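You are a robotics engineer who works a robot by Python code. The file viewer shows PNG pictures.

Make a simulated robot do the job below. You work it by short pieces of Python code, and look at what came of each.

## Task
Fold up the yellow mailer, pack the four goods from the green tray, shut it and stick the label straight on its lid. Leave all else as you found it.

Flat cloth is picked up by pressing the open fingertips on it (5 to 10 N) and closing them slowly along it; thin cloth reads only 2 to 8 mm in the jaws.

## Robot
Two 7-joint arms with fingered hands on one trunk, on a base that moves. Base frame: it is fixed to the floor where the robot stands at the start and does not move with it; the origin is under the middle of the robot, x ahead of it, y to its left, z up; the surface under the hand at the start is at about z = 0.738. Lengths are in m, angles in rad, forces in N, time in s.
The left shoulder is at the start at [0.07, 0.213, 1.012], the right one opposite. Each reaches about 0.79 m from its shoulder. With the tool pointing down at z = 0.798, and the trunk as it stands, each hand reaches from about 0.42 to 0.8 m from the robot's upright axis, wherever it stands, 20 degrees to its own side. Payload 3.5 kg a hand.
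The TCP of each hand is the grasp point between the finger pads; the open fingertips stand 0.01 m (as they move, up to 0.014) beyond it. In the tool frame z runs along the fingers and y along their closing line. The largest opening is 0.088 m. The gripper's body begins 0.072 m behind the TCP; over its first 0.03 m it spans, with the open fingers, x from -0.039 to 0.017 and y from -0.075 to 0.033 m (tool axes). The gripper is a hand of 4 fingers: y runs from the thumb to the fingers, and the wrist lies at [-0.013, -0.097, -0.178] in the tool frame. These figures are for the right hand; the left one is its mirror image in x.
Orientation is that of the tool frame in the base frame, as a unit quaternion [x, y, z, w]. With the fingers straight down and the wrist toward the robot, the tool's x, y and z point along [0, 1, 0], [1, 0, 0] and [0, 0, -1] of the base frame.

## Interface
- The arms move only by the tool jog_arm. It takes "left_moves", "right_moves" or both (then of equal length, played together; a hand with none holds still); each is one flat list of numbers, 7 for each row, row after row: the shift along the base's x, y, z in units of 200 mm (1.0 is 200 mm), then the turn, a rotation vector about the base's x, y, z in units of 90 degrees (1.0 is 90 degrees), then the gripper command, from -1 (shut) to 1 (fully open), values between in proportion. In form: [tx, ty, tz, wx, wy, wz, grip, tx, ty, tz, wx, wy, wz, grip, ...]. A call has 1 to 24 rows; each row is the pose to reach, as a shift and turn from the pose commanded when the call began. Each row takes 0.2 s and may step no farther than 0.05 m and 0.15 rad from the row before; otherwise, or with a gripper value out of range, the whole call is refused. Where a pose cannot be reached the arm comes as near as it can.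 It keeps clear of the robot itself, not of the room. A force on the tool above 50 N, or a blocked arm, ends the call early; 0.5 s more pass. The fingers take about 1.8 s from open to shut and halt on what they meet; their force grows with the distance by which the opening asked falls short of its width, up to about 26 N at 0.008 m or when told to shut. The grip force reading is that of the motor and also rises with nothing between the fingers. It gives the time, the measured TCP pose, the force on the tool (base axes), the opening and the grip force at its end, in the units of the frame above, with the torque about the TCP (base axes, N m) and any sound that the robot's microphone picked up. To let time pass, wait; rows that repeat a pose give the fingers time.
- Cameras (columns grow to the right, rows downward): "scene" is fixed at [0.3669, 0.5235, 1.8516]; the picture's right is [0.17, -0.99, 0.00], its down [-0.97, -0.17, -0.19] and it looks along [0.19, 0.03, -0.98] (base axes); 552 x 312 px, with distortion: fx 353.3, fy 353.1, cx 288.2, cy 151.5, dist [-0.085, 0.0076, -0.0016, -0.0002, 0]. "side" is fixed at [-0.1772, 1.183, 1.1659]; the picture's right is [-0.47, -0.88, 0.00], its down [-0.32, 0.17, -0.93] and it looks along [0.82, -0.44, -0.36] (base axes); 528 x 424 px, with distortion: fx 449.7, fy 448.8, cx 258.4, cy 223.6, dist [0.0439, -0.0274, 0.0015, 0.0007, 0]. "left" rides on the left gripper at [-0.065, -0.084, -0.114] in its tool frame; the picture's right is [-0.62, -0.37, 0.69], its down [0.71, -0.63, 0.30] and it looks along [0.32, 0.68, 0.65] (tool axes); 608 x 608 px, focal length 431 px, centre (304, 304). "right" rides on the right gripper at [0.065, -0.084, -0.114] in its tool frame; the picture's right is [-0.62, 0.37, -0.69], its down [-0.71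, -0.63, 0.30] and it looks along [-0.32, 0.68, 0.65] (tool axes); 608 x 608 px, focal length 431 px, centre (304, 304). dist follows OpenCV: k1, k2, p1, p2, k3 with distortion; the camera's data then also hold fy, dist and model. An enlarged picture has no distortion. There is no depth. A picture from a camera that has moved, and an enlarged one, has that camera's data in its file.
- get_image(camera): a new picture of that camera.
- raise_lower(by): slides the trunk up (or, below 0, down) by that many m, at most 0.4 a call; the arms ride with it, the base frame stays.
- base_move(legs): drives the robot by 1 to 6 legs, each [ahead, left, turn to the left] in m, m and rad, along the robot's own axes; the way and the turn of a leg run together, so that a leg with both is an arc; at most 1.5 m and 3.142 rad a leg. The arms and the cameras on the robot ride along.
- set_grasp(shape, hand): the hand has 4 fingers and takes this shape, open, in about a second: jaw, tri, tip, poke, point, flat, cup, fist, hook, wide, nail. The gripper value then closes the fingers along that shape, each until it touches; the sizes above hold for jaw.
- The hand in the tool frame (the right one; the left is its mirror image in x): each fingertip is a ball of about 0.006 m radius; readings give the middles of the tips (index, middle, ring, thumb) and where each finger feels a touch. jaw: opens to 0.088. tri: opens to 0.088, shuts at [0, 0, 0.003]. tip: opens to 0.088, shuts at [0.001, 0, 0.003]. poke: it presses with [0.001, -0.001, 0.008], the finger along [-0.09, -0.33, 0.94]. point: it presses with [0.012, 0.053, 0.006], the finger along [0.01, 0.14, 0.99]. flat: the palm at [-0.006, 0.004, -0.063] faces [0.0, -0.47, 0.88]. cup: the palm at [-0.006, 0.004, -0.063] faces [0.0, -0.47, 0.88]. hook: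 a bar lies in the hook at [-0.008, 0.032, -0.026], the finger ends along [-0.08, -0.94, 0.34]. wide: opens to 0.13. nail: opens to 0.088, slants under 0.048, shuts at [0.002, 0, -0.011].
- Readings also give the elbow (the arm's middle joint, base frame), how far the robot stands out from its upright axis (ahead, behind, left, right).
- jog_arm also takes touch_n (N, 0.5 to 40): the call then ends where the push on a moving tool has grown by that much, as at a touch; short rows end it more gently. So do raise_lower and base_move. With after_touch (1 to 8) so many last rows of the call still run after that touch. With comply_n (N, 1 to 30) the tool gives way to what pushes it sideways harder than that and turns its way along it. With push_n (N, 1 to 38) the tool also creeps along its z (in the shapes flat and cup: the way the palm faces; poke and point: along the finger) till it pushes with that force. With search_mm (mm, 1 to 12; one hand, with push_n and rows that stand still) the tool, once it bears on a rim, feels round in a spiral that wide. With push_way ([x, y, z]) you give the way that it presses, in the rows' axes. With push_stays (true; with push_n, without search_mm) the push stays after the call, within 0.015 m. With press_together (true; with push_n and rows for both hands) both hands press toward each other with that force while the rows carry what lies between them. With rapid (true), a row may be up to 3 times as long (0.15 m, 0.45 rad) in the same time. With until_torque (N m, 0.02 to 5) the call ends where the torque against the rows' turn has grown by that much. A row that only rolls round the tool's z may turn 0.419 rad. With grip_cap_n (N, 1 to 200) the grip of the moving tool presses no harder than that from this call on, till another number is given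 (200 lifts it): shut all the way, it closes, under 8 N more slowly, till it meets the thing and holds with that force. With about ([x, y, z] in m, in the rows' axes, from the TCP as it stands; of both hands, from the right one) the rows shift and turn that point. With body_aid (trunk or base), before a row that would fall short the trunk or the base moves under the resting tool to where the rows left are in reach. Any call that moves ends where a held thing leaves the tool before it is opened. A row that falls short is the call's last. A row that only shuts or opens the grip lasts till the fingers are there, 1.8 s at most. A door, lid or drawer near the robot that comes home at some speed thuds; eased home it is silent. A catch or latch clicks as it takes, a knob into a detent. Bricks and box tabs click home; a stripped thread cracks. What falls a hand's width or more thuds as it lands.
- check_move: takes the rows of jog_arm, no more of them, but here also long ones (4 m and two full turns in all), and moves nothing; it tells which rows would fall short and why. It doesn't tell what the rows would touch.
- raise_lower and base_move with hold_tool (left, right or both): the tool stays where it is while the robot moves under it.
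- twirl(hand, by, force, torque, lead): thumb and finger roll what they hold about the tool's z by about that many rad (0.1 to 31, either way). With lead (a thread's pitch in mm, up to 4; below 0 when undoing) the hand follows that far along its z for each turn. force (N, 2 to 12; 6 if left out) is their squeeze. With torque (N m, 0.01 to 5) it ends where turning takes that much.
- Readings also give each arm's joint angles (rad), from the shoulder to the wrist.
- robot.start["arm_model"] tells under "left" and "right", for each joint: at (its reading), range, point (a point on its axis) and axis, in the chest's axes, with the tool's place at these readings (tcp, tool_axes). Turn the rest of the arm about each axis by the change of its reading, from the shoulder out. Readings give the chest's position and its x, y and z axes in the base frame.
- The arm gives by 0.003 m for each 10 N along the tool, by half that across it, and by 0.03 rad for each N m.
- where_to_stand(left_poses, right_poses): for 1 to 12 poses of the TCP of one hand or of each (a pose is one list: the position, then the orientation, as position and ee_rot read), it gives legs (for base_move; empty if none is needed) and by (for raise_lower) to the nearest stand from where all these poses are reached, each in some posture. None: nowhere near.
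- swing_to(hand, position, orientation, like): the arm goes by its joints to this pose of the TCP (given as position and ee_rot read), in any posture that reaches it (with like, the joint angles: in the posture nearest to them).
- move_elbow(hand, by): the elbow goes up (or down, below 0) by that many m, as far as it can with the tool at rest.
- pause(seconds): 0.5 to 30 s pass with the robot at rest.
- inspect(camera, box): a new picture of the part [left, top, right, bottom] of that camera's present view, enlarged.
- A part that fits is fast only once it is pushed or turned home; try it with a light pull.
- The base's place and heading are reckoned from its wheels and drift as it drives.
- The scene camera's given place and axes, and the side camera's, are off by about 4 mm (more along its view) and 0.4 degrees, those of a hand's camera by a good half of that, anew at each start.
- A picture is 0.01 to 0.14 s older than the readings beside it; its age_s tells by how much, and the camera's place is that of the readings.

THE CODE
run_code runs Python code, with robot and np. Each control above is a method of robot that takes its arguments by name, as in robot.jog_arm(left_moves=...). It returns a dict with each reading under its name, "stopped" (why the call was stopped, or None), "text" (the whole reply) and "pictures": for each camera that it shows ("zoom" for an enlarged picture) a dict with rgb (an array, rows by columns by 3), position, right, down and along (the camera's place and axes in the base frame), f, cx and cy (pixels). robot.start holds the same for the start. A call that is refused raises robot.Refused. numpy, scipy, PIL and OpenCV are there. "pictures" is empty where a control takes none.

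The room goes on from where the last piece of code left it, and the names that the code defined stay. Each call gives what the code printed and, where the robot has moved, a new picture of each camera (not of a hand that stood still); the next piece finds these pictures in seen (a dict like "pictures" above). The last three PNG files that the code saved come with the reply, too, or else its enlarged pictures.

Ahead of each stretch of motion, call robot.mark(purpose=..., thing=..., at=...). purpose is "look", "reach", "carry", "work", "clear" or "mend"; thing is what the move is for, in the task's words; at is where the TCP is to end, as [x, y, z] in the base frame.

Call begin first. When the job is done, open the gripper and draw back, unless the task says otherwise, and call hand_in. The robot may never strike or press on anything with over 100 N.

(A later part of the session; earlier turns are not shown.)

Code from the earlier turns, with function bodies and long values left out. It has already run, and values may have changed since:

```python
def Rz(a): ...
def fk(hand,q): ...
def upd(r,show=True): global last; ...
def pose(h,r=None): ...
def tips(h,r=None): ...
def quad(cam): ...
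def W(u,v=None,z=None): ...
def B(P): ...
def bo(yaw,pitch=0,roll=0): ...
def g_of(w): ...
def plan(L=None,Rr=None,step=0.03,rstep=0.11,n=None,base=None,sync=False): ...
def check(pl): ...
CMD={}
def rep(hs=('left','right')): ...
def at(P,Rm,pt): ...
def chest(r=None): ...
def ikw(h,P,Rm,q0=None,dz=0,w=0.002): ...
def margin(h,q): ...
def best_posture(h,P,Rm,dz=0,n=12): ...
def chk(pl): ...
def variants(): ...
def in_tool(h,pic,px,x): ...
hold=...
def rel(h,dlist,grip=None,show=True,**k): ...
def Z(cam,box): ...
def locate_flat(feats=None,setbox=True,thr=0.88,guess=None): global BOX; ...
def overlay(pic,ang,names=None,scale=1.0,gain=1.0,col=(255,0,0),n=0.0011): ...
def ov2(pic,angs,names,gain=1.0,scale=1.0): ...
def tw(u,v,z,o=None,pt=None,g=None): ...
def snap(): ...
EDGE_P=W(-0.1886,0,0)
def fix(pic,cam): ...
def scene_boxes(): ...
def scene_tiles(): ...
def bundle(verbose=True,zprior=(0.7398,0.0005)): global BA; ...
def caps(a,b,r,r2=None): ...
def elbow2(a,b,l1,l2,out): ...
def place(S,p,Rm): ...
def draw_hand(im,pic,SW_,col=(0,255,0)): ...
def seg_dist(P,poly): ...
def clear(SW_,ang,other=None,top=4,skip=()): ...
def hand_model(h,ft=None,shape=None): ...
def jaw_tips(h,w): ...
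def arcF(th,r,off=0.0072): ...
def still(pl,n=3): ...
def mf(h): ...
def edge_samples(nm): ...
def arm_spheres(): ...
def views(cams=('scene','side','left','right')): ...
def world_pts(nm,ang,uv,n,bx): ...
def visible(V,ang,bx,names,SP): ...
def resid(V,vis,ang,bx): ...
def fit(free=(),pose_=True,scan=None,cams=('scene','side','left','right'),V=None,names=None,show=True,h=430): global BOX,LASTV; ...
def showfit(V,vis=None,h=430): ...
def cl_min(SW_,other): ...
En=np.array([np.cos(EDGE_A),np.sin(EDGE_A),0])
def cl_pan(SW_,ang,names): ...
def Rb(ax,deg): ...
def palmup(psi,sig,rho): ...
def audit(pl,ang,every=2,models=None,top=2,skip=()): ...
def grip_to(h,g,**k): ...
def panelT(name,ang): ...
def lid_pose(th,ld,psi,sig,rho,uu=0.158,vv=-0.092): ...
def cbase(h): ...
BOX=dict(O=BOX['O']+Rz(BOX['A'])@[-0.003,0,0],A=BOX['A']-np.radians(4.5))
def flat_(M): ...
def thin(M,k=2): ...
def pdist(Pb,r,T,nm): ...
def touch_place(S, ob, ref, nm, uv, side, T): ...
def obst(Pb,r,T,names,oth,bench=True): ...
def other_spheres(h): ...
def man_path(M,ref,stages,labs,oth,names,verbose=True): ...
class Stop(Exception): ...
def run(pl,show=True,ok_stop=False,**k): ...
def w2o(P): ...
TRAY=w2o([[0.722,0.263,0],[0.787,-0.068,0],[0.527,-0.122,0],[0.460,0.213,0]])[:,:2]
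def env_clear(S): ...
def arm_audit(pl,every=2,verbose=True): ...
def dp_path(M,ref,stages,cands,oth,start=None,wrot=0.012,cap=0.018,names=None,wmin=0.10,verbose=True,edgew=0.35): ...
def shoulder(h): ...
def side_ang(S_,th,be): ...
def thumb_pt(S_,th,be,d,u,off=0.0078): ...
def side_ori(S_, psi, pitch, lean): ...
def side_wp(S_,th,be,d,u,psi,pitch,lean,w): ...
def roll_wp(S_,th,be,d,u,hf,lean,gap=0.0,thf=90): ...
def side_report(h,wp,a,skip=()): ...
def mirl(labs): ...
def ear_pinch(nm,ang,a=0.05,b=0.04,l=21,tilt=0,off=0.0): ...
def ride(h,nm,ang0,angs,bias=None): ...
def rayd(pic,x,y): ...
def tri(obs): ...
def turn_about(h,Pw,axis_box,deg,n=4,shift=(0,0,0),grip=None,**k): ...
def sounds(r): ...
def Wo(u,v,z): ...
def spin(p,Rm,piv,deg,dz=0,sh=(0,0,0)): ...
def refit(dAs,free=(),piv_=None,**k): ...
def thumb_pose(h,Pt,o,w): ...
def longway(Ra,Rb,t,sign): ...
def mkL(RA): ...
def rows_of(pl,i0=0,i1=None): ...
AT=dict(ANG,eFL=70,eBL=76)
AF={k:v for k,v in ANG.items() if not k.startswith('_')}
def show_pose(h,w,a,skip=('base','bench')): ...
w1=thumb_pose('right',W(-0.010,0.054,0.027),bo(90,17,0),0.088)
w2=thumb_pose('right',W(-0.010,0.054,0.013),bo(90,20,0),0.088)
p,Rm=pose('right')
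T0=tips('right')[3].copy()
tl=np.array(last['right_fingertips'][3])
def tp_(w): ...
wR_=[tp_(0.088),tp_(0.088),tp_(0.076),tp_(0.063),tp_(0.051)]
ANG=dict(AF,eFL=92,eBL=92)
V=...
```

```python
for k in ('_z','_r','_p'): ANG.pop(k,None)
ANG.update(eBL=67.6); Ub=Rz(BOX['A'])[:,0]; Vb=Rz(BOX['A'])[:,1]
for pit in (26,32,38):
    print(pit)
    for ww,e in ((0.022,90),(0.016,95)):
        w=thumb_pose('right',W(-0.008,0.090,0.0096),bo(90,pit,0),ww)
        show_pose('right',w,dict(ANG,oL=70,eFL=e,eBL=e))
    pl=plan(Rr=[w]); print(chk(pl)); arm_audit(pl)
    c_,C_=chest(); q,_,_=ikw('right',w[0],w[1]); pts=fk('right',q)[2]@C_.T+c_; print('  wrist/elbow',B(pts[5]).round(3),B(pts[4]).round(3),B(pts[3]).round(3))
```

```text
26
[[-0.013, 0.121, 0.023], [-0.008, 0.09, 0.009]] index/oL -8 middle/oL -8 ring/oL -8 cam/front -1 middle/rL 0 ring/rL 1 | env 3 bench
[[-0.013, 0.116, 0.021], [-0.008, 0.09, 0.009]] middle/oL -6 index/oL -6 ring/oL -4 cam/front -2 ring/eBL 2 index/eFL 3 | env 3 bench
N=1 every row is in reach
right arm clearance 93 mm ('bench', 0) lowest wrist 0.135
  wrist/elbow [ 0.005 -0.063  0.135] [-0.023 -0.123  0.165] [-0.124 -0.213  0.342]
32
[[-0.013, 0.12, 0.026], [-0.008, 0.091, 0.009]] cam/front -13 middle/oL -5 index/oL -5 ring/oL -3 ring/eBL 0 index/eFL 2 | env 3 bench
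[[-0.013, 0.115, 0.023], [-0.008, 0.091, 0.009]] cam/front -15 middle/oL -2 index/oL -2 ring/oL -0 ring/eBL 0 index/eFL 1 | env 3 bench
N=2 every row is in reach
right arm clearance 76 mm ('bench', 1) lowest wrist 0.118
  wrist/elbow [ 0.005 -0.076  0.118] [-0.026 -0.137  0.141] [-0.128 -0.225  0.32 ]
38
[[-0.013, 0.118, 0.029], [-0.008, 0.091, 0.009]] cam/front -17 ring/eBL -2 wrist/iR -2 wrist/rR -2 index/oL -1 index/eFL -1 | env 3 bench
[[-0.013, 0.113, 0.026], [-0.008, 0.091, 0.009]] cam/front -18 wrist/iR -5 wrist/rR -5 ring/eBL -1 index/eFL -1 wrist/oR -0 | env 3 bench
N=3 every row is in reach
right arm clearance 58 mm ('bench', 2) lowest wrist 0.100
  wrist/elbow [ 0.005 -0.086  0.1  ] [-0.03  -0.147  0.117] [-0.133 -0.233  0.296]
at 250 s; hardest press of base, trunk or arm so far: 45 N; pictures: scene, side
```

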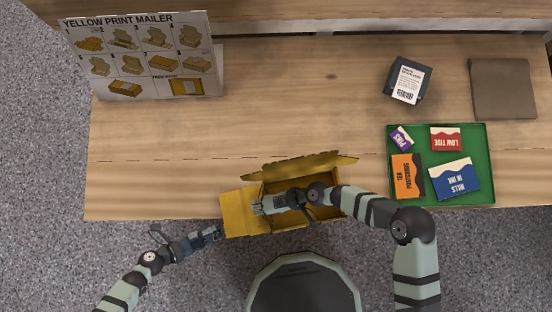

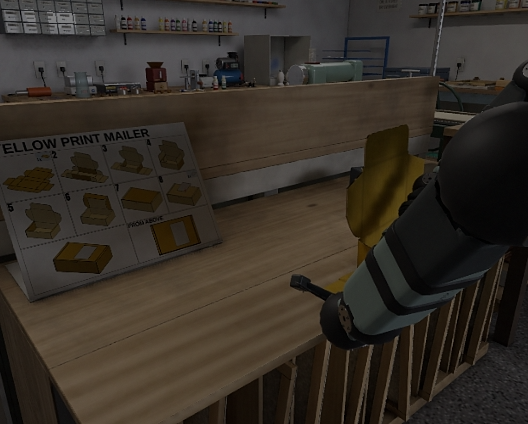

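```python
p,Rm=pose('right')
w0=(p+[0,0,0.009],Rm,g_of(0.058)); w1=thumb_pose('right',W(-0.010,0.056,0.019),bo(90,19,0),0.088); w2=thumb_pose('right',W(-0.010,0.056,0.014),bo(90,19,0),0.088)
RAISEL=[(7.6,0.046,-0.052,60,-100,0,0.006),(20,0.046,-0.05,64,-99,0,0.006),(33,0.046,-0.04,72,-98,0,0.006),(46,0.046,-0.03,80,-98,0,0.006),(57,0.046,-0.024,84,-98,0,0.006),(66,0.046,-0.022,86,-98,0,0.006)]
wL=[side_wp('L',th,0,d,u,psi,pit,lean,w) for th,d,u,psi,pit,lean,w in RAISEL]
pL,RL=pose('left')
apl=[(pL+0.012*Vb-0.012*Ub-[0,0,0.02],RL),(wL[0][0]+0.04*Vb-0.008*Ub-[0,0,0.012],wL[0][1]),(wL[0][0]+0.025*Vb-0.004*Ub-[0,0,0.012],wL[0][1])]
pl=plan(Rr=[w0,w1,w2],L=apl,n=10,base={'right':cbase('right')}); print(chk(pl)); audit(pl,ANG,1,top=3)
for w,r_ in zip(wL,RAISEL): print(r_[0],side_report('left',w,dict(ANG,**side_ang('L',r_[0],0)),skip=('eFL','eBL')))
```

```text
N=10 every row is in reach
0 l: middle/iL 12 ring/iL 12 index/iL 16 || r: thumb/base -4 thumb/bench -2 ring/eBL 3
1 l: middle/iL 14 ring/iL 16 index/iL 17 || r: thumb/base -0 thumb/bench 2 ring/eBL 4
2 l: middle/iL 13 ring/iL 15 index/iL 17 || r: thumb/base 3 ring/eBL 6 thumb/bench 6
3 l: middle/iL 13 ring/iL 14 index/iL 17 || r: ring/eBL 7 thumb/base 7 index/eFL 8
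4 l: ring/iL 16 thumb/iL 16 middle/iL 16 || r: ring/eBL 7 index/eFL 8 thumb/base 9
5 l: thumb/iL 15 ring/iL 20 middle/iL 21 || r: ring/eBL 6 index/eFL 8 thumb/base 9
6 l: thumb/iL 17 ring/iL 26 middle/iL 26 || r: ring/eBL 6 index/eFL 7 thumb/base 9
7 l: thumb/iL 21 middle/iL 32 ring/iL 32 || r: ring/eBL 6 index/eFL 7 thumb/base 10
8 l: thumb/iL 21 middle/iL 34 ring/iL 35 || r: ring/eBL 5 index/eFL 6 thumb/base 9
9 l: thumb/iL 16 middle/iL 33 ring/iL 33 || r: ring/eBL 5 thumb/base 5 index/eFL 6
7.6 thumb/iL -3 ring/iL 17 middle/iL 17 index/iL 18 index/bench 29 ring/rL 33 | env 29 bench
20 thumb/iL 1 ring/iL 14 middle/iL 15 index/iL 17 index/bench 29 ring/rL 30 | env 29 bench
33 thumb/iL 1 ring/iL 12 middle/iL 13 index/iL 15 index/bench 27 ring/rL 29 | env 27 bench
46 thumb/iL 1 middle/iL 10 ring/iL 11 index/iL 12 middle/rL 28 ring/rL 28 | env 33 bench
57 thumb/iL 1 middle/iL 8 index/iL 8 ring/iL 9 index/o-index 22 middle/rL 25 | env 45 bench
66 thumb/iL 1 middle/iL 5 index/iL 6 ring/iL 7 index/o-index 11 index/o-middle 16 | env 55 bench
at 250 s; hardest press of base, trunk or arm so far: 45 N; pictures: scene, side
```

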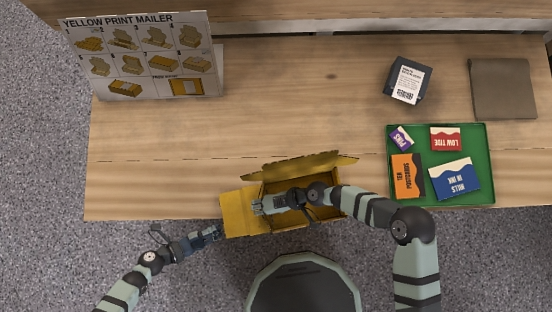

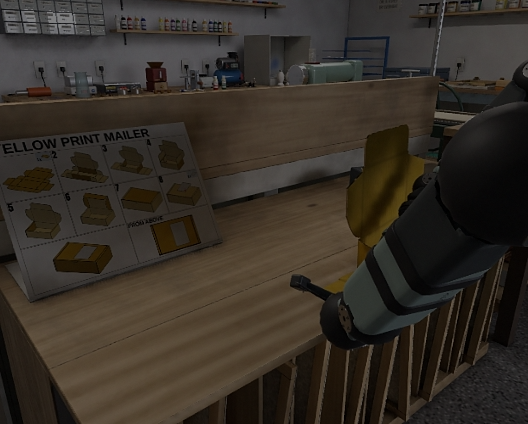

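```python
robot.mark(purpose="mend",thing="yellow mailer: new span over the left ears, thumb back under the flap",at=w2[0].round(3).tolist())
r=run(plan(Rr=[(p+[0,0,0.010],Rm,g_of(0.057))],L=apl[:1],n=3,base={'right':cbase('right')}),ok_stop=True,show=False); print(r['stopped'],B(tips('right')).round(4)[3])
pl=plan(Rr=[w1,w1,w2],L=apl[1:],n=8); r=run(pl,ok_stop=True,show=False); print(r['stopped'],B(tips('right')).round(4)[3])
r=rel('right',[(0,0,-0.004),(0,0,-0.008),(0,0,-0.012)],touch_n=6)
V=views(); fit(['oL','eFL','eBL'],V=V,h=330); print(B(tips('right')).round(4),B(tips('left')).round(4))
```

```text
None [-0.0085  0.0866  0.0201]
None [-0.0087  0.0555  0.014 ]
t 254.8 stopped: stopped in row 3 (right hand): the force on the tool changed by as much as was asked; the commanded pose now lies on the row's line, as far along as the tool got ["right joints allow a turn about the tool's z of: [3.142, -2.269]", 'hardest press of base, trunk or arm so far: 45 N', 'stops so far: 1', "stopped in row 3 (right hand): the force on the tool changed by as much as was asked; the commanded pose now lies on the row's line, as far along as the tool got"]
  left tcp [-0.0596  0.2597 -0.0104] F [-0.1  0.3  0.1]
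  right tcp [-0.0094  0.1025  0.0275] idx [-0.0147  0.1495  0.0413] thb [-0.0097  0.0557  0.01  ] F [0.2 0.  1.3] w 0.0856 g 0.0 q [ 1.81  0.17  0.5   1.56 -0.48 -0.34 -1.5 ] {'right_touch': [None, None, None, [0.0007, -0.0529, 0.0072]]}
box [0.4298 0.4842] 22.31 moved [ 0.3 -0.3] 0.1 {'front': 86.9, 'eFL': 70.8, 'eFR': 90.5, 'back': 86.5, 'lid': 0.4, 'dR': 15.7, 'eBR': 90.5, 'eBL': 67.9, 'tuck': 0.9, 'oR': 90.0, 'rR': 90.0, 'iR': 89.5, 'oL': 7.7, 'rL': 0.0, 'iL': 0.0} med 0.56 n 514
[[-0.0147  0.1497  0.0413]
 [-0.0002  0.1517  0.0403]
 [ 0.0139  0.1501  0.0442]
 [-0.0098  0.056   0.01  ]] [[-0.0524  0.2582 -0.0176]
 [-0.0658  0.2521 -0.0186]
 [-0.0795  0.2475 -0.0196]
 [-0.059   0.2582 -0.0003]]
at 255 s; hardest press of base, trunk or arm so far: 45 N; pictures: scene, right, left, side, fit.png
```

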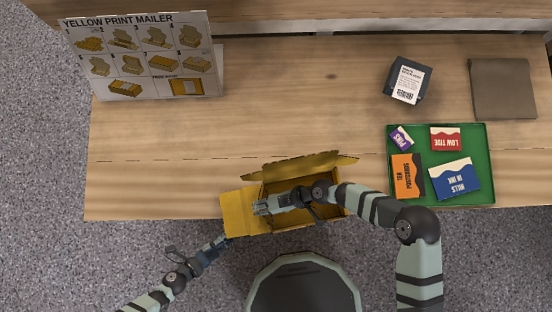

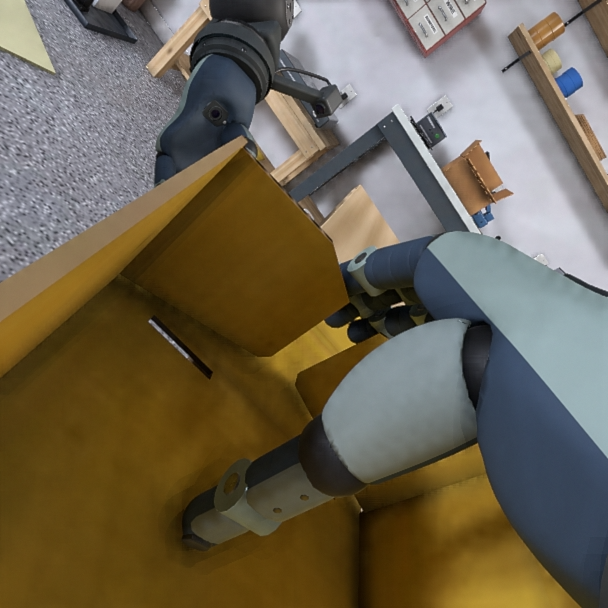

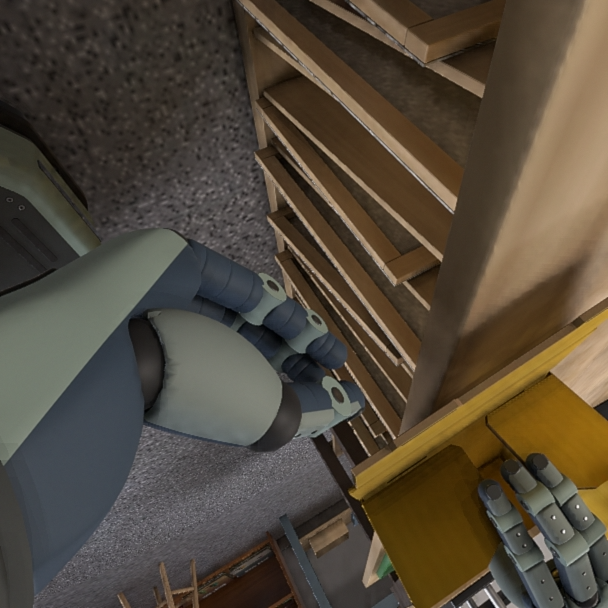

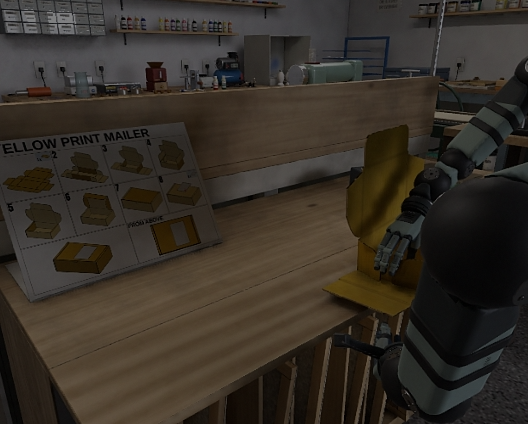

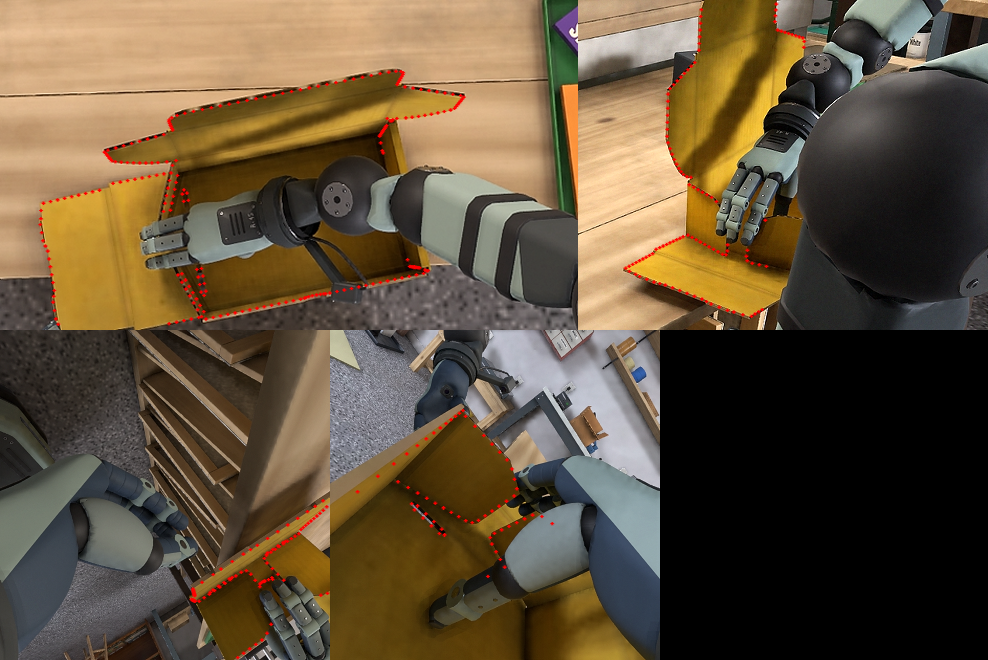

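```python
Ub=Rz(BOX['A'])[:,0]; Vb=Rz(BOX['A'])[:,1]
wL=[side_wp('L',th,0,d,u,psi,pit,lean,w) for th,d,u,psi,pit,lean,w in RAISEL]
p,Rm=pose('right'); T0=tips('right')[3].copy(); T0[2]=0.7375+0.0096-0.0065
tl=np.array(last['right_fingertips'][3])
def tp_(w): return (T0+Vb*0.010*(0.088-w)/0.046-Rm@np.array([tl[0],-w/2-0.006,0.001+0.002*min(1,(0.088-w)/0.044)]),Rm,g_of(w))
r=run(plan(Rr=[tp_(0.088)],n=2),ok_stop=True,show=False); print(last['right_contact_force'])
r=run(still(plan(Rr=[tp_(0.073),tp_(0.058),tp_(0.042)],L=[(wL[0][0]-[0,0,0.008],)+wL[0][1:]],n=11,base={'right':CMD['right']}),2),ok_stop=True); print(mf('right'),B(tips('right')).round(4),B(tips('left')).round(4))
ANG.update(eFL=92,eBL=92); V=views(); fit(['oL','eFL','eBL','front','back'],scan={'eFL':np.arange(66,110,3.),'eBL':np.arange(66,110,3.)},V=V,h=330)
```

```text
[-1.4, 0.2, 12.3]
t 258.6 stopped: None ["left joints allow a turn about the tool's z of: [2.618, -3.491]", "right joints allow a turn about the tool's z of: [3.316, -2.443]", 'hardest press of base, trunk or arm so far: 45 N', 'stops so far: 1']
  left tcp [-0.0531  0.235  -0.008 ] idx [-0.0461  0.2331 -0.0152] thb [-0.0527  0.2332  0.0021] F [0.5 0.8 0.1] w 0.0039 g 0.0 q [ 1.49  1.13  0.42  1.96 -0.59 -0.15  1.03] {}
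  right tcp [-0.009   0.0875  0.0186] idx [-0.0141  0.1085  0.023 ] thb [-0.0099  0.0692  0.0115] F [-0.4 -3.   9.7] w 0.0362 g 3.7 q [ 1.79  0.2   0.48  1.55 -0.5  -0.36 -1.52] {'right_touch': [[0.0095, 0.0265, -0.0364], None, None, [0.0035, -0.0213, 0.0086]]}
[-0.21  2.18 12.2 ] [[-0.0141  0.1085  0.023 ]
 [ 0.0004  0.1105  0.0244]
 [ 0.0139  0.1119  0.0261]
 [-0.0099  0.0692  0.0115]] [[-0.0461  0.2331 -0.0152]
 [-0.0595  0.2271 -0.0162]
 [-0.0732  0.2224 -0.0172]
 [-0.0527  0.2332  0.0021]]
box [0.4337 0.4753] 22.16 moved [ 0.2 -9.7] -0.15 {'front': 86.6, 'eFL': 94.3, 'eFR': 90.5, 'back': 86.5, 'lid': 0.4, 'dR': 15.7, 'eBR': 90.5, 'eBL': 87.0, 'tuck': 0.9, 'oR': 90.0, 'rR': 90.0, 'iR': 89.5, 'oL': 7.7, 'rL': 0.0, 'iL': 0.0} med 0.55 n 503
at 259 s; hardest press of base, trunk or arm so far: 45 N; pictures: scene, right, left, side, fit.png
```

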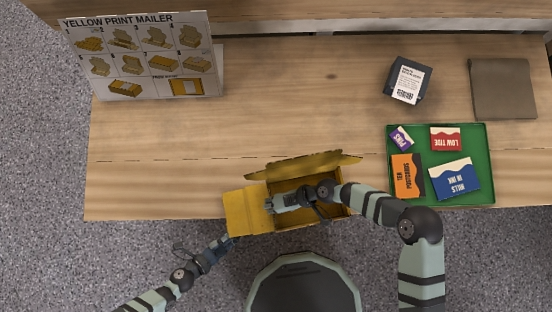

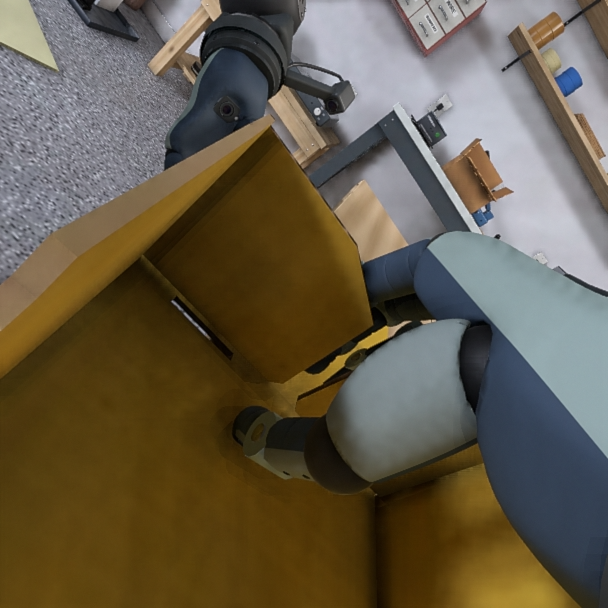

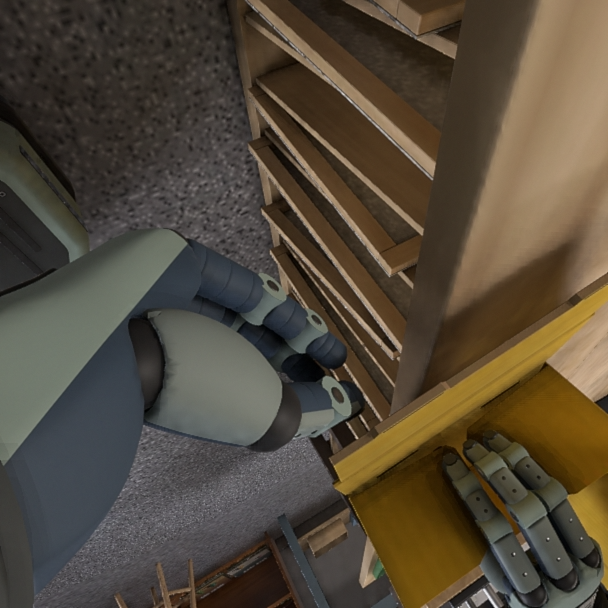

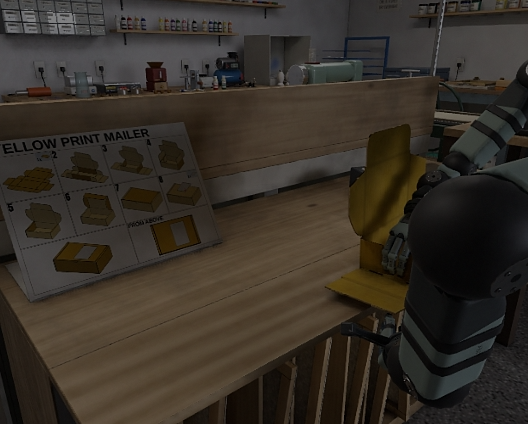

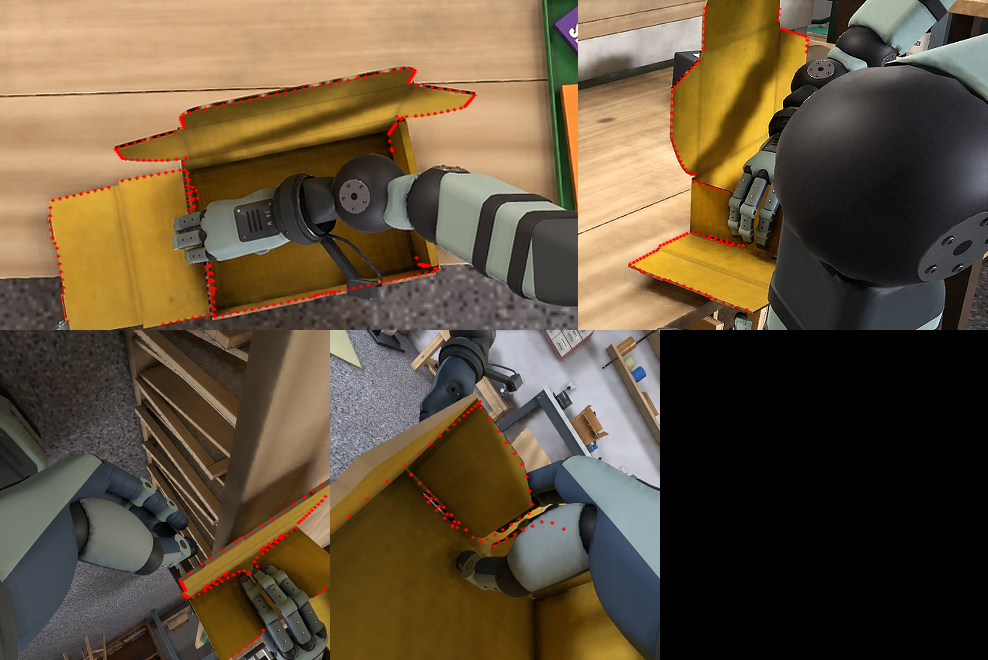

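```python
Ub=Rz(BOX['A'])[:,0]; Vb=Rz(BOX['A'])[:,1]
RAISEL=[(7.6,0.044,-0.052,60,-100,0,0.006),(20,0.044,-0.05,64,-99,0,0.006),(33,0.044,-0.04,72,-98,0,0.006),(46,0.044,-0.03,80,-98,0,0.006),(58,0.044,-0.024,84,-98,0,0.006)]
wL=[side_wp('L',th,0,d,u,psi,pit,lean,w) for th,d,u,psi,pit,lean,w in RAISEL]
robot.mark(purpose="work",thing="yellow mailer: raise the left side wall",at=wL[-1][0].round(3).tolist())
pl=plan(L=[(wL[0][0]-[0,0,0.005],)+wL[0][1:]]+wL[1:],step=0.013,rstep=0.1); print(chk(pl))
r=run(still(pl,1)); print(B(tips('left')).round(4))
ANG.update(oL=56); V=views(); fit(['oL','iL','eFL','eBL'],scan={'oL':np.arange(40,66,2.)},V=V,h=330)
```

```text
N=10 every row is in reach
t 261.7 stopped: None ["left joints allow a turn about the tool's z of: [2.793, -3.142]", 'hardest press of base, trunk or arm so far: 45 N', 'stops so far: 1']
  left tcp [-0.0247  0.1871  0.09  ] idx [-0.0191  0.1827  0.0826] thb [-0.025  0.185  0.1  ] F [ 0.3  1.7 -1.2] w 0.0049 g 0.1 q [ 1.94  1.    0.42  1.95 -0.22 -0.47  1.17] {'left_touch': [None, None, None, [-0.0026, -0.0129, 0.0097]]}
  right tcp [-0.0106  0.0998  0.0201] F [-0.2 -2.1 11.3]
[[-0.0191  0.1827  0.0826]
 [-0.0338  0.1825  0.0818]
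 [-0.0482  0.1838  0.0808]
 [-0.025   0.185   0.1   ]]
box [0.4341 0.4752] 22.21 moved [ 0.3 -0.3] 0.05 {'front': 86.6, 'eFL': 89.5, 'eFR': 90.5, 'back': 86.5, 'lid': 0.4, 'dR': 15.7, 'eBR': 90.5, 'eBL': 84.1, 'tuck': 0.9, 'oR': 90.0, 'rR': 90.0, 'iR': 89.5, 'oL': 50.8, 'rL': 0.0, 'iL': 19.3} med 0.62 n 481
at 262 s; hardest press of base, trunk or arm so far: 45 N; pictures: scene, right, left, side, fit.png
```

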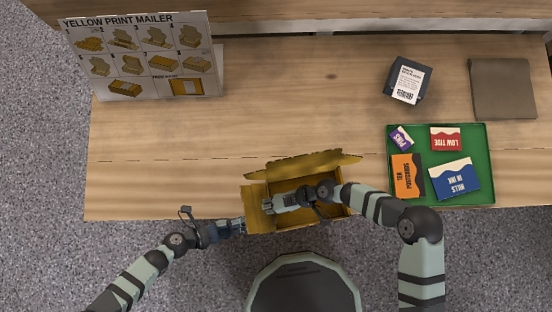

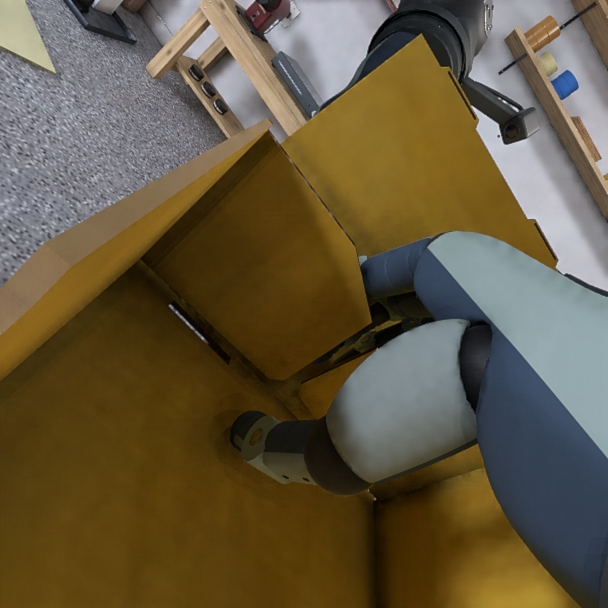

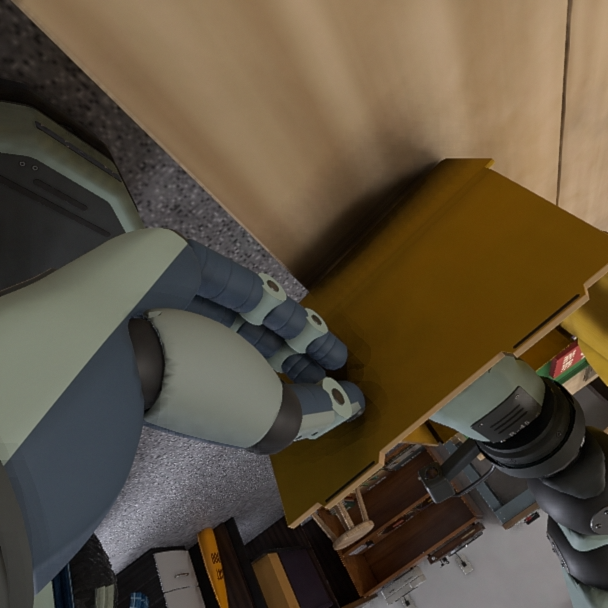

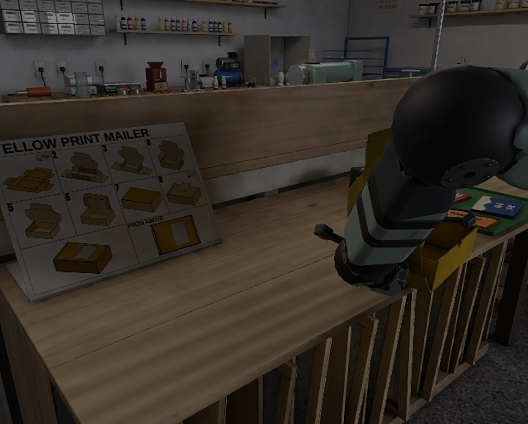

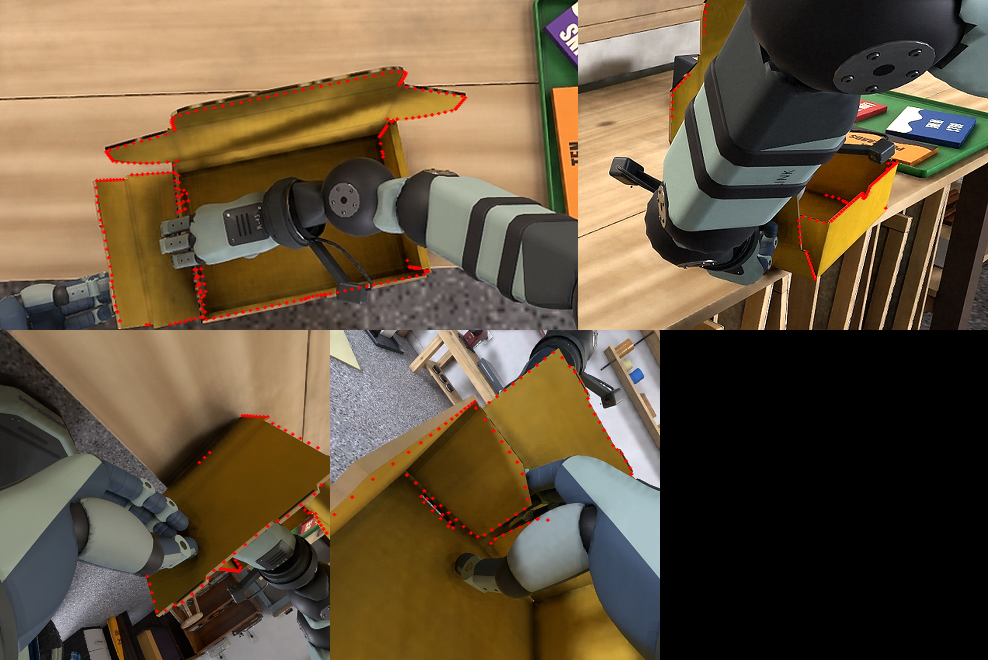

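```python
pc,Rc=CMD['right']
w66=side_wp('L',67,0,0.044,-0.022,86,-98,0,0.006)
r=run(still(plan(Rr=[(pc-0.005*Vb,Rc,g_of(0.032))],L=[w66],n=4,base={'right':CMD['right']}),2),ok_stop=True); print(mf('right'),B(tips('right')).round(4))
ANG.update(oL=60); V=views(); fit(['oL','iL','eFL','eBL'],scan={'oL':np.arange(46,72,2.)},V=V,h=330)
```

```text
t 263.2 stopped: stopped in row 6 (right hand): the held thing left the tool; the commanded pose is now the measured one ["left joints allow a turn about the tool's z of: [2.967, -3.142]", "right joints allow a turn about the tool's z of: [3.491, -2.269]", 'hardest press of base, trunk or arm so far: 45 N', 'stops so far: 1', 'stopped in row 6 (right hand): the held thing left the tool; the commanded pose is now the measured one']
  left tcp [-0.0216  0.1705  0.0991] idx [-0.0161  0.166   0.0917] thb [-0.02    0.1698  0.1092] F [0.1 1.6 1.3] w 0.005 g 0.2 q [ 1.96  0.95  0.45  1.96 -0.21 -0.47  1.2 ] {'left_touch': [None, None, None, [-0.0038, -0.0131, 0.0096]]}
  right tcp [-0.0106  0.0948  0.0194] idx [-0.016   0.1168  0.0234] thb [-0.0112  0.0785  0.0114] F [ 0.2 -0.1  5.5] w 0.0287 g 0.1 q [ 1.79  0.21  0.47  1.56 -0.51 -0.36 -1.53] {'right_touch': [None, [-0.0086, 0.0375, 0.0006], None, [0.0034, -0.02, 0.0098]]}
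[-0.47 -1.48  3.28] [[-0.016   0.1168  0.0234]
 [-0.0008  0.1157  0.0222]
 [ 0.0133  0.1167  0.0263]
 [-0.0112  0.0785  0.0114]]
box [0.4343 0.4749] 22.3 moved [ 0.  -0.4] 0.09 {'front': 86.6, 'eFL': 95.7, 'eFR': 90.5, 'back': 86.5, 'lid': 0.4, 'dR': 15.7, 'eBR': 90.5, 'eBL': 88.9, 'tuck': 0.9, 'oR': 90.0, 'rR': 90.0, 'iR': 89.5, 'oL': 60.6, 'rL': 0.0, 'iL': 18.2} med 0.57 n 478
at 263 s; hardest press of base, trunk or arm so far: 45 N; pictures: scene, right, left, side, fit.png
```

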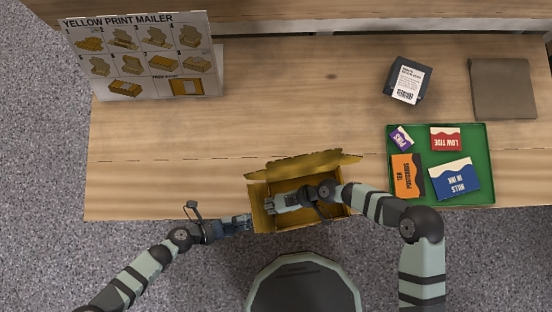

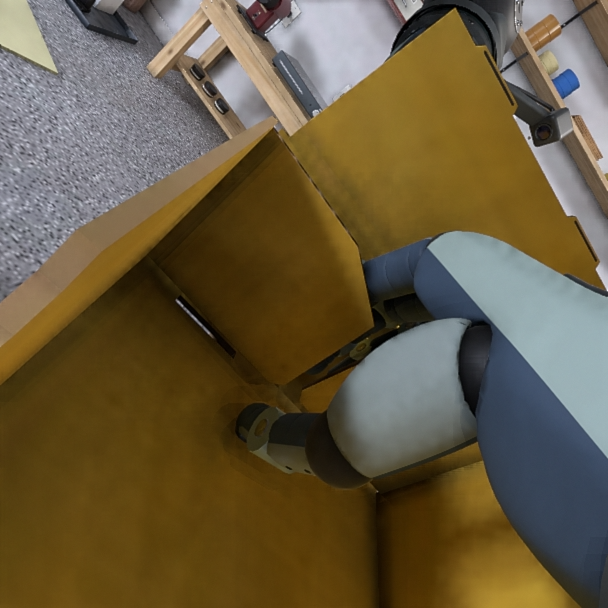

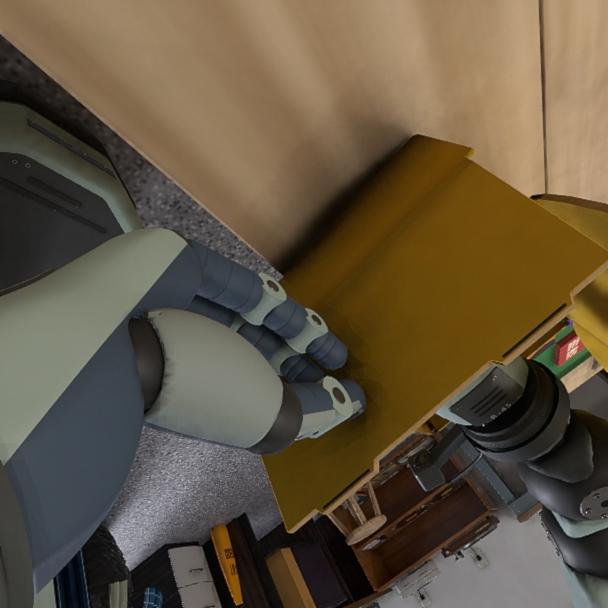

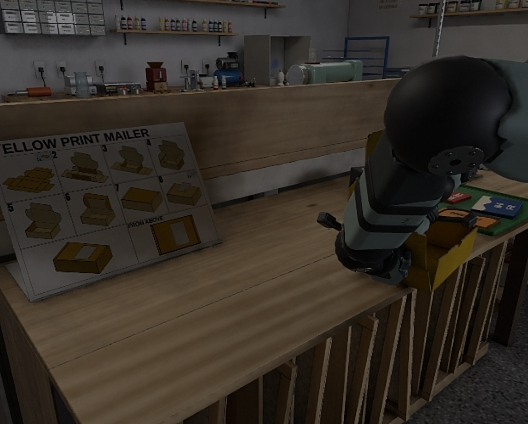

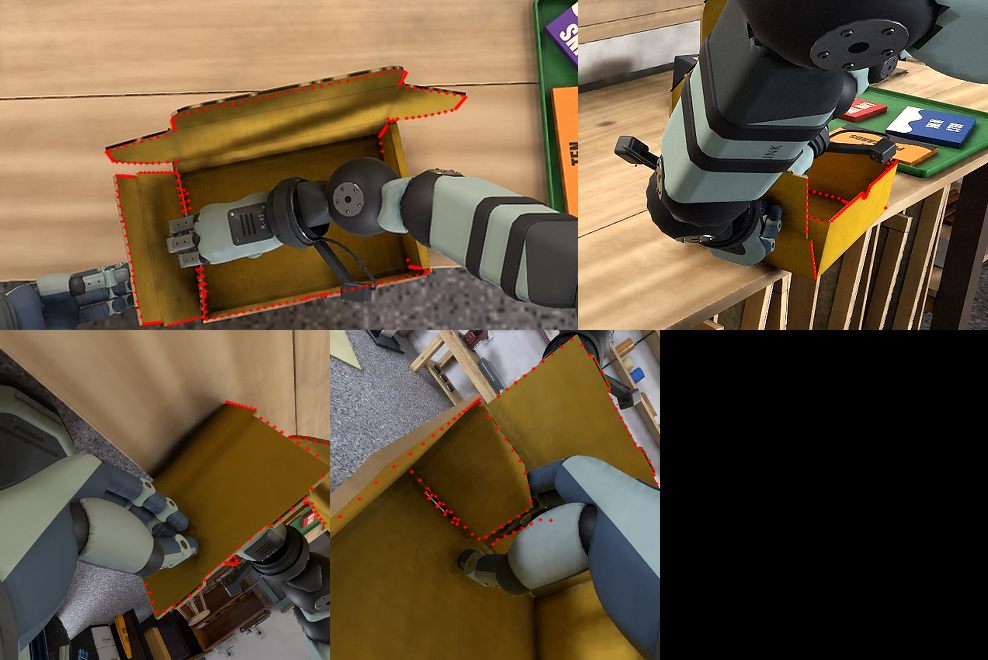

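```python
wb=[side_wp('L',th,0,0.044,u,psi,-98,0,0.006) for th,u,psi in ((55,-0.024,83),(44,-0.028,80),(34,-0.032,77))]
p,Rm=pose('right')
robot.mark(purpose="work",thing="yellow mailer: let the left side wall rest on its crease",at=wb[-1][0].round(3).tolist())
r=run(plan(L=wb,Rr=[(p-[0,0,0.003],Rm)],step=0.016),ok_stop=True,show=False); print(r['stopped'])
r=run(still(plan(Rr=[(p+0.011*Vb+[0,0,0.006],Rm,g_of(0.05))],n=4),1),ok_stop=True); print(B(tips('right')).round(4))
ANG.update(oL=33,iL=2,eFL=81,eBL=81); V=views(); fit(['oL','iL','eFL','eBL'],scan={'oL':np.arange(20,44,2.)},V=V,h=330)
```

```text
None
t 266.4 stopped: None ["right joints allow a turn about the tool's z of: [3.316, -2.443]", 'hardest press of base, trunk or arm so far: 45 N', 'stops so far: 1']
  left tcp [-0.0328  0.2183  0.0544] F [0.3 0.8 0. ]
  right tcp [-0.0095  0.1061  0.0268] idx [-0.0143  0.1373  0.0327] thb [-0.0099  0.0742  0.0127] F [-1.5  4.5 13.9] w 0.0565 g 0.1 q [ 1.8   0.18  0.49  1.55 -0.5  -0.35 -1.51] {'right_touch': [None, None, None, [0.0025, -0.0396, 0.0083]]}
[[-0.0143  0.1373  0.0327]
 [ 0.0013  0.135   0.0342]
 [ 0.0136  0.1351  0.0362]
 [-0.0099  0.0742  0.0127]]
box [0.436  0.4733] 22.35 moved [ 1.  -2.1] 0.06 {'front': 86.6, 'eFL': 77.6, 'eFR': 90.5, 'back': 86.5, 'lid': 0.4, 'dR': 15.7, 'eBR': 90.5, 'eBL': 79.6, 'tuck': 0.9, 'oR': 90.0, 'rR': 90.0, 'iR': 89.5, 'oL': 34.7, 'rL': 0.0, 'iL': 0.9} med 0.89 n 482
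at 267 s; hardest press of base, trunk or arm so far: 45 N; pictures: scene, right, left, side, fit.png
```

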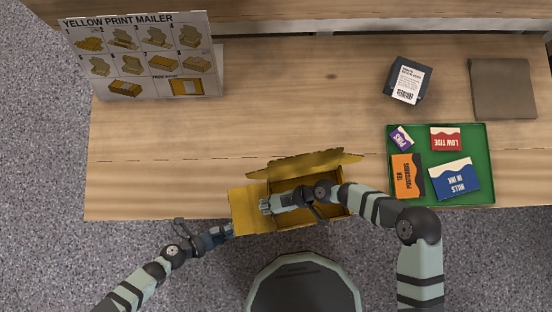

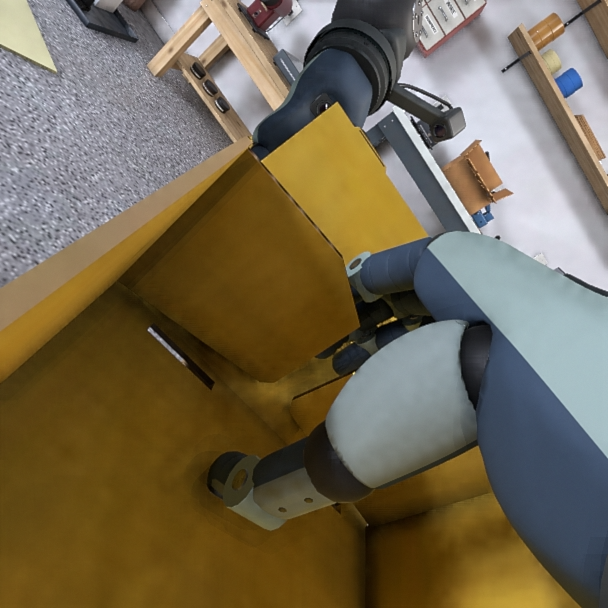

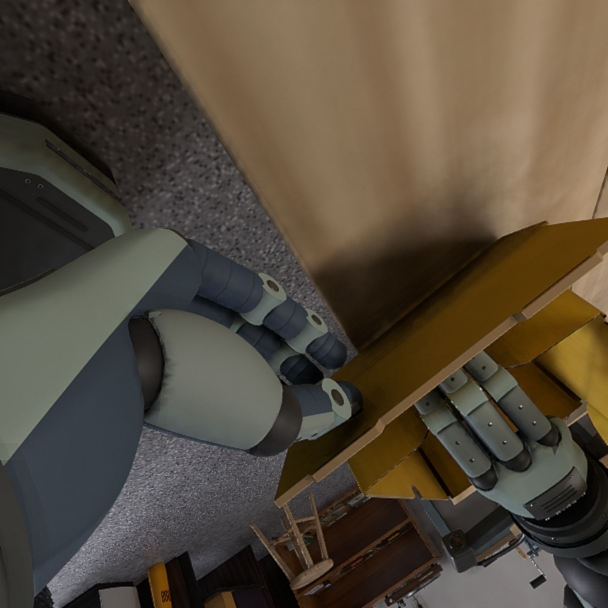

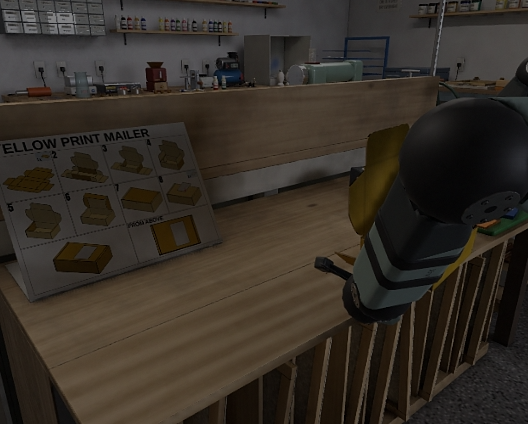

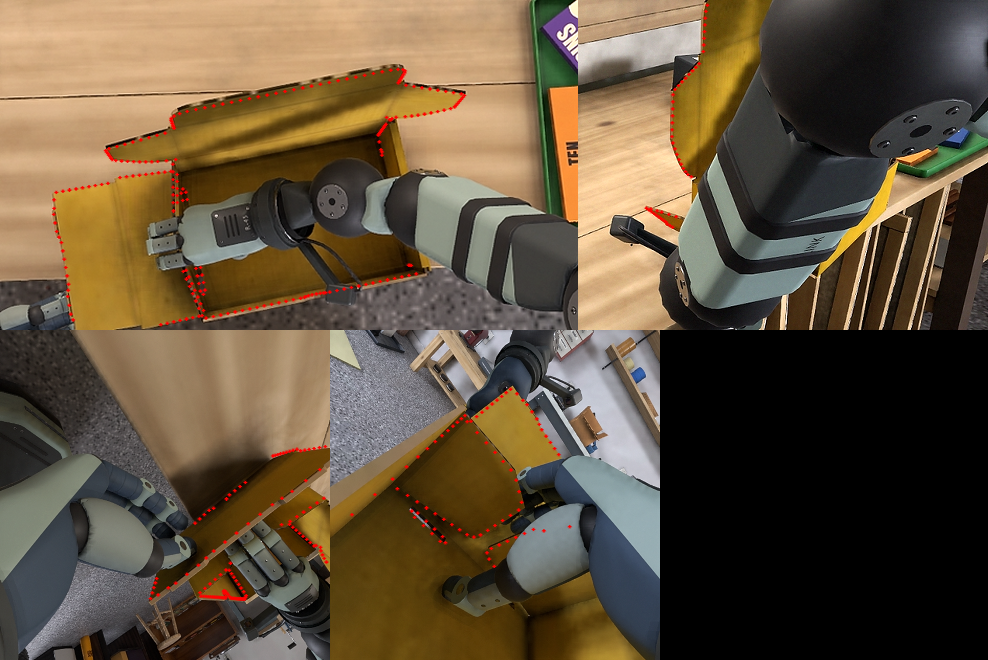

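```python
ANG.update(eFL=78,eBL=79); Ub=Rz(BOX['A'])[:,0]; Vb=Rz(BOX['A'])[:,1]
p,Rm=pose('right'); holdC=(W(0.003,-0.034,0.019),bo(76,-3,0),g_of(0.004))
hop=[(p+[0,0,0.016]+0.002*Vb,Rm),(p+[0,0,0.048]+0.003*Vb,Rm),(W(-0.007,0.05,0.075),bo(85,9,0),g_of(0.03)),(W(0.0,-0.015,0.052),bo(79,0,0),g_of(0.004)),holdC]
pl=plan(Rr=hop,step=0.02,rstep=0.12,base={'right':cbase('right')}); print(chk(pl)); audit(pl,ANG,1,top=3)
robot.mark(purpose="reach",thing="yellow mailer's floor, to hold it down",at=holdC[0].round(3).tolist())
r=run(pl,ok_stop=True,show=False); print(r['stopped'],sounds(r))
if not r['stopped']:
    r=rel('right',[(0,0,-0.004),(0,0,-0.008),(0,0,-0.012)],touch_n=6,show=False)
    r=hold('right',22)
V=views(); fit(['oL','eFL','eBL','front','back'],scan={'oL':np.arange(16,44,2.)},V=V,h=330)
```

```text
N=12 every row is in reach
0 r: ring/eBL 8 index/eFL 8 middle/eFL 9
1 r: index/eFL 11 ring/eBL 12 middle/eFL 13
2 r: index/eFL 21 ring/eBL 24 middle/eFL 25
3 r: index/eFL 13 ring/eBL 16 middle/eBL 19
4 r: index/eFL 24 ring/eBL 24 middle/eBL 28
5 r: ring/eBL 37 index/eFL 37 middle/eBL 39
6 r: wrist/lid 41 palm/lid 47 ring/lid 48
7 r: wrist/lid 40 palm/lid 44 ring/lid 45
8 r: wrist/lid 39 palm/lid 41 ring/lid 42
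9 r: wrist/lid 38 palm/lid 38 ring/lid 39
10 r: index/base 23 middle/base 24 thumb/base 24
11 r: index/base 7 middle/base 7 thumb/base 8
None []
t 272.5 stopped: None ["right joints allow a turn about the tool's z of: [2.967, -2.618]", 'hardest press of base, trunk or arm so far: 45 N', 'stops so far: 1']
  left tcp [-0.034   0.2197  0.0552] F [-0.2 -0.   0.1]
  right tcp [ 0.0014 -0.0296  0.0154] idx [-0.0022 -0.0241  0.0118] thb [-0.0004 -0.0395  0.0123] F [-1.7  0.4 23.7] w 0.0027 g 0.0 q [ 2.03  0.24  0.28  1.71 -0.26 -0.27 -1.41] {'right_touch': [[0.0071, 0.0061, 0.0101], [-0.0061, 0.0061, 0.0093], None, [0.0026, -0.0128, 0.01]]}
box [0.4354 0.4702] 22.36 moved [-1.7 -2.6] 0.01 {'front': 86.7, 'eFL': 78.4, 'eFR': 90.5, 'back': 85.5, 'lid': 0.4, 'dR': 15.7, 'eBR': 90.5, 'eBL': 79.8, 'tuck': 0.9, 'oR': 90.0, 'rR': 90.0, 'iR': 89.5, 'oL': 33.9, 'rL': 0.0, 'iL': 0.9} med 0.69 n 567
at 273 s; hardest press of base, trunk or arm so far: 45 N; pictures: scene, right, side, fit.png
```

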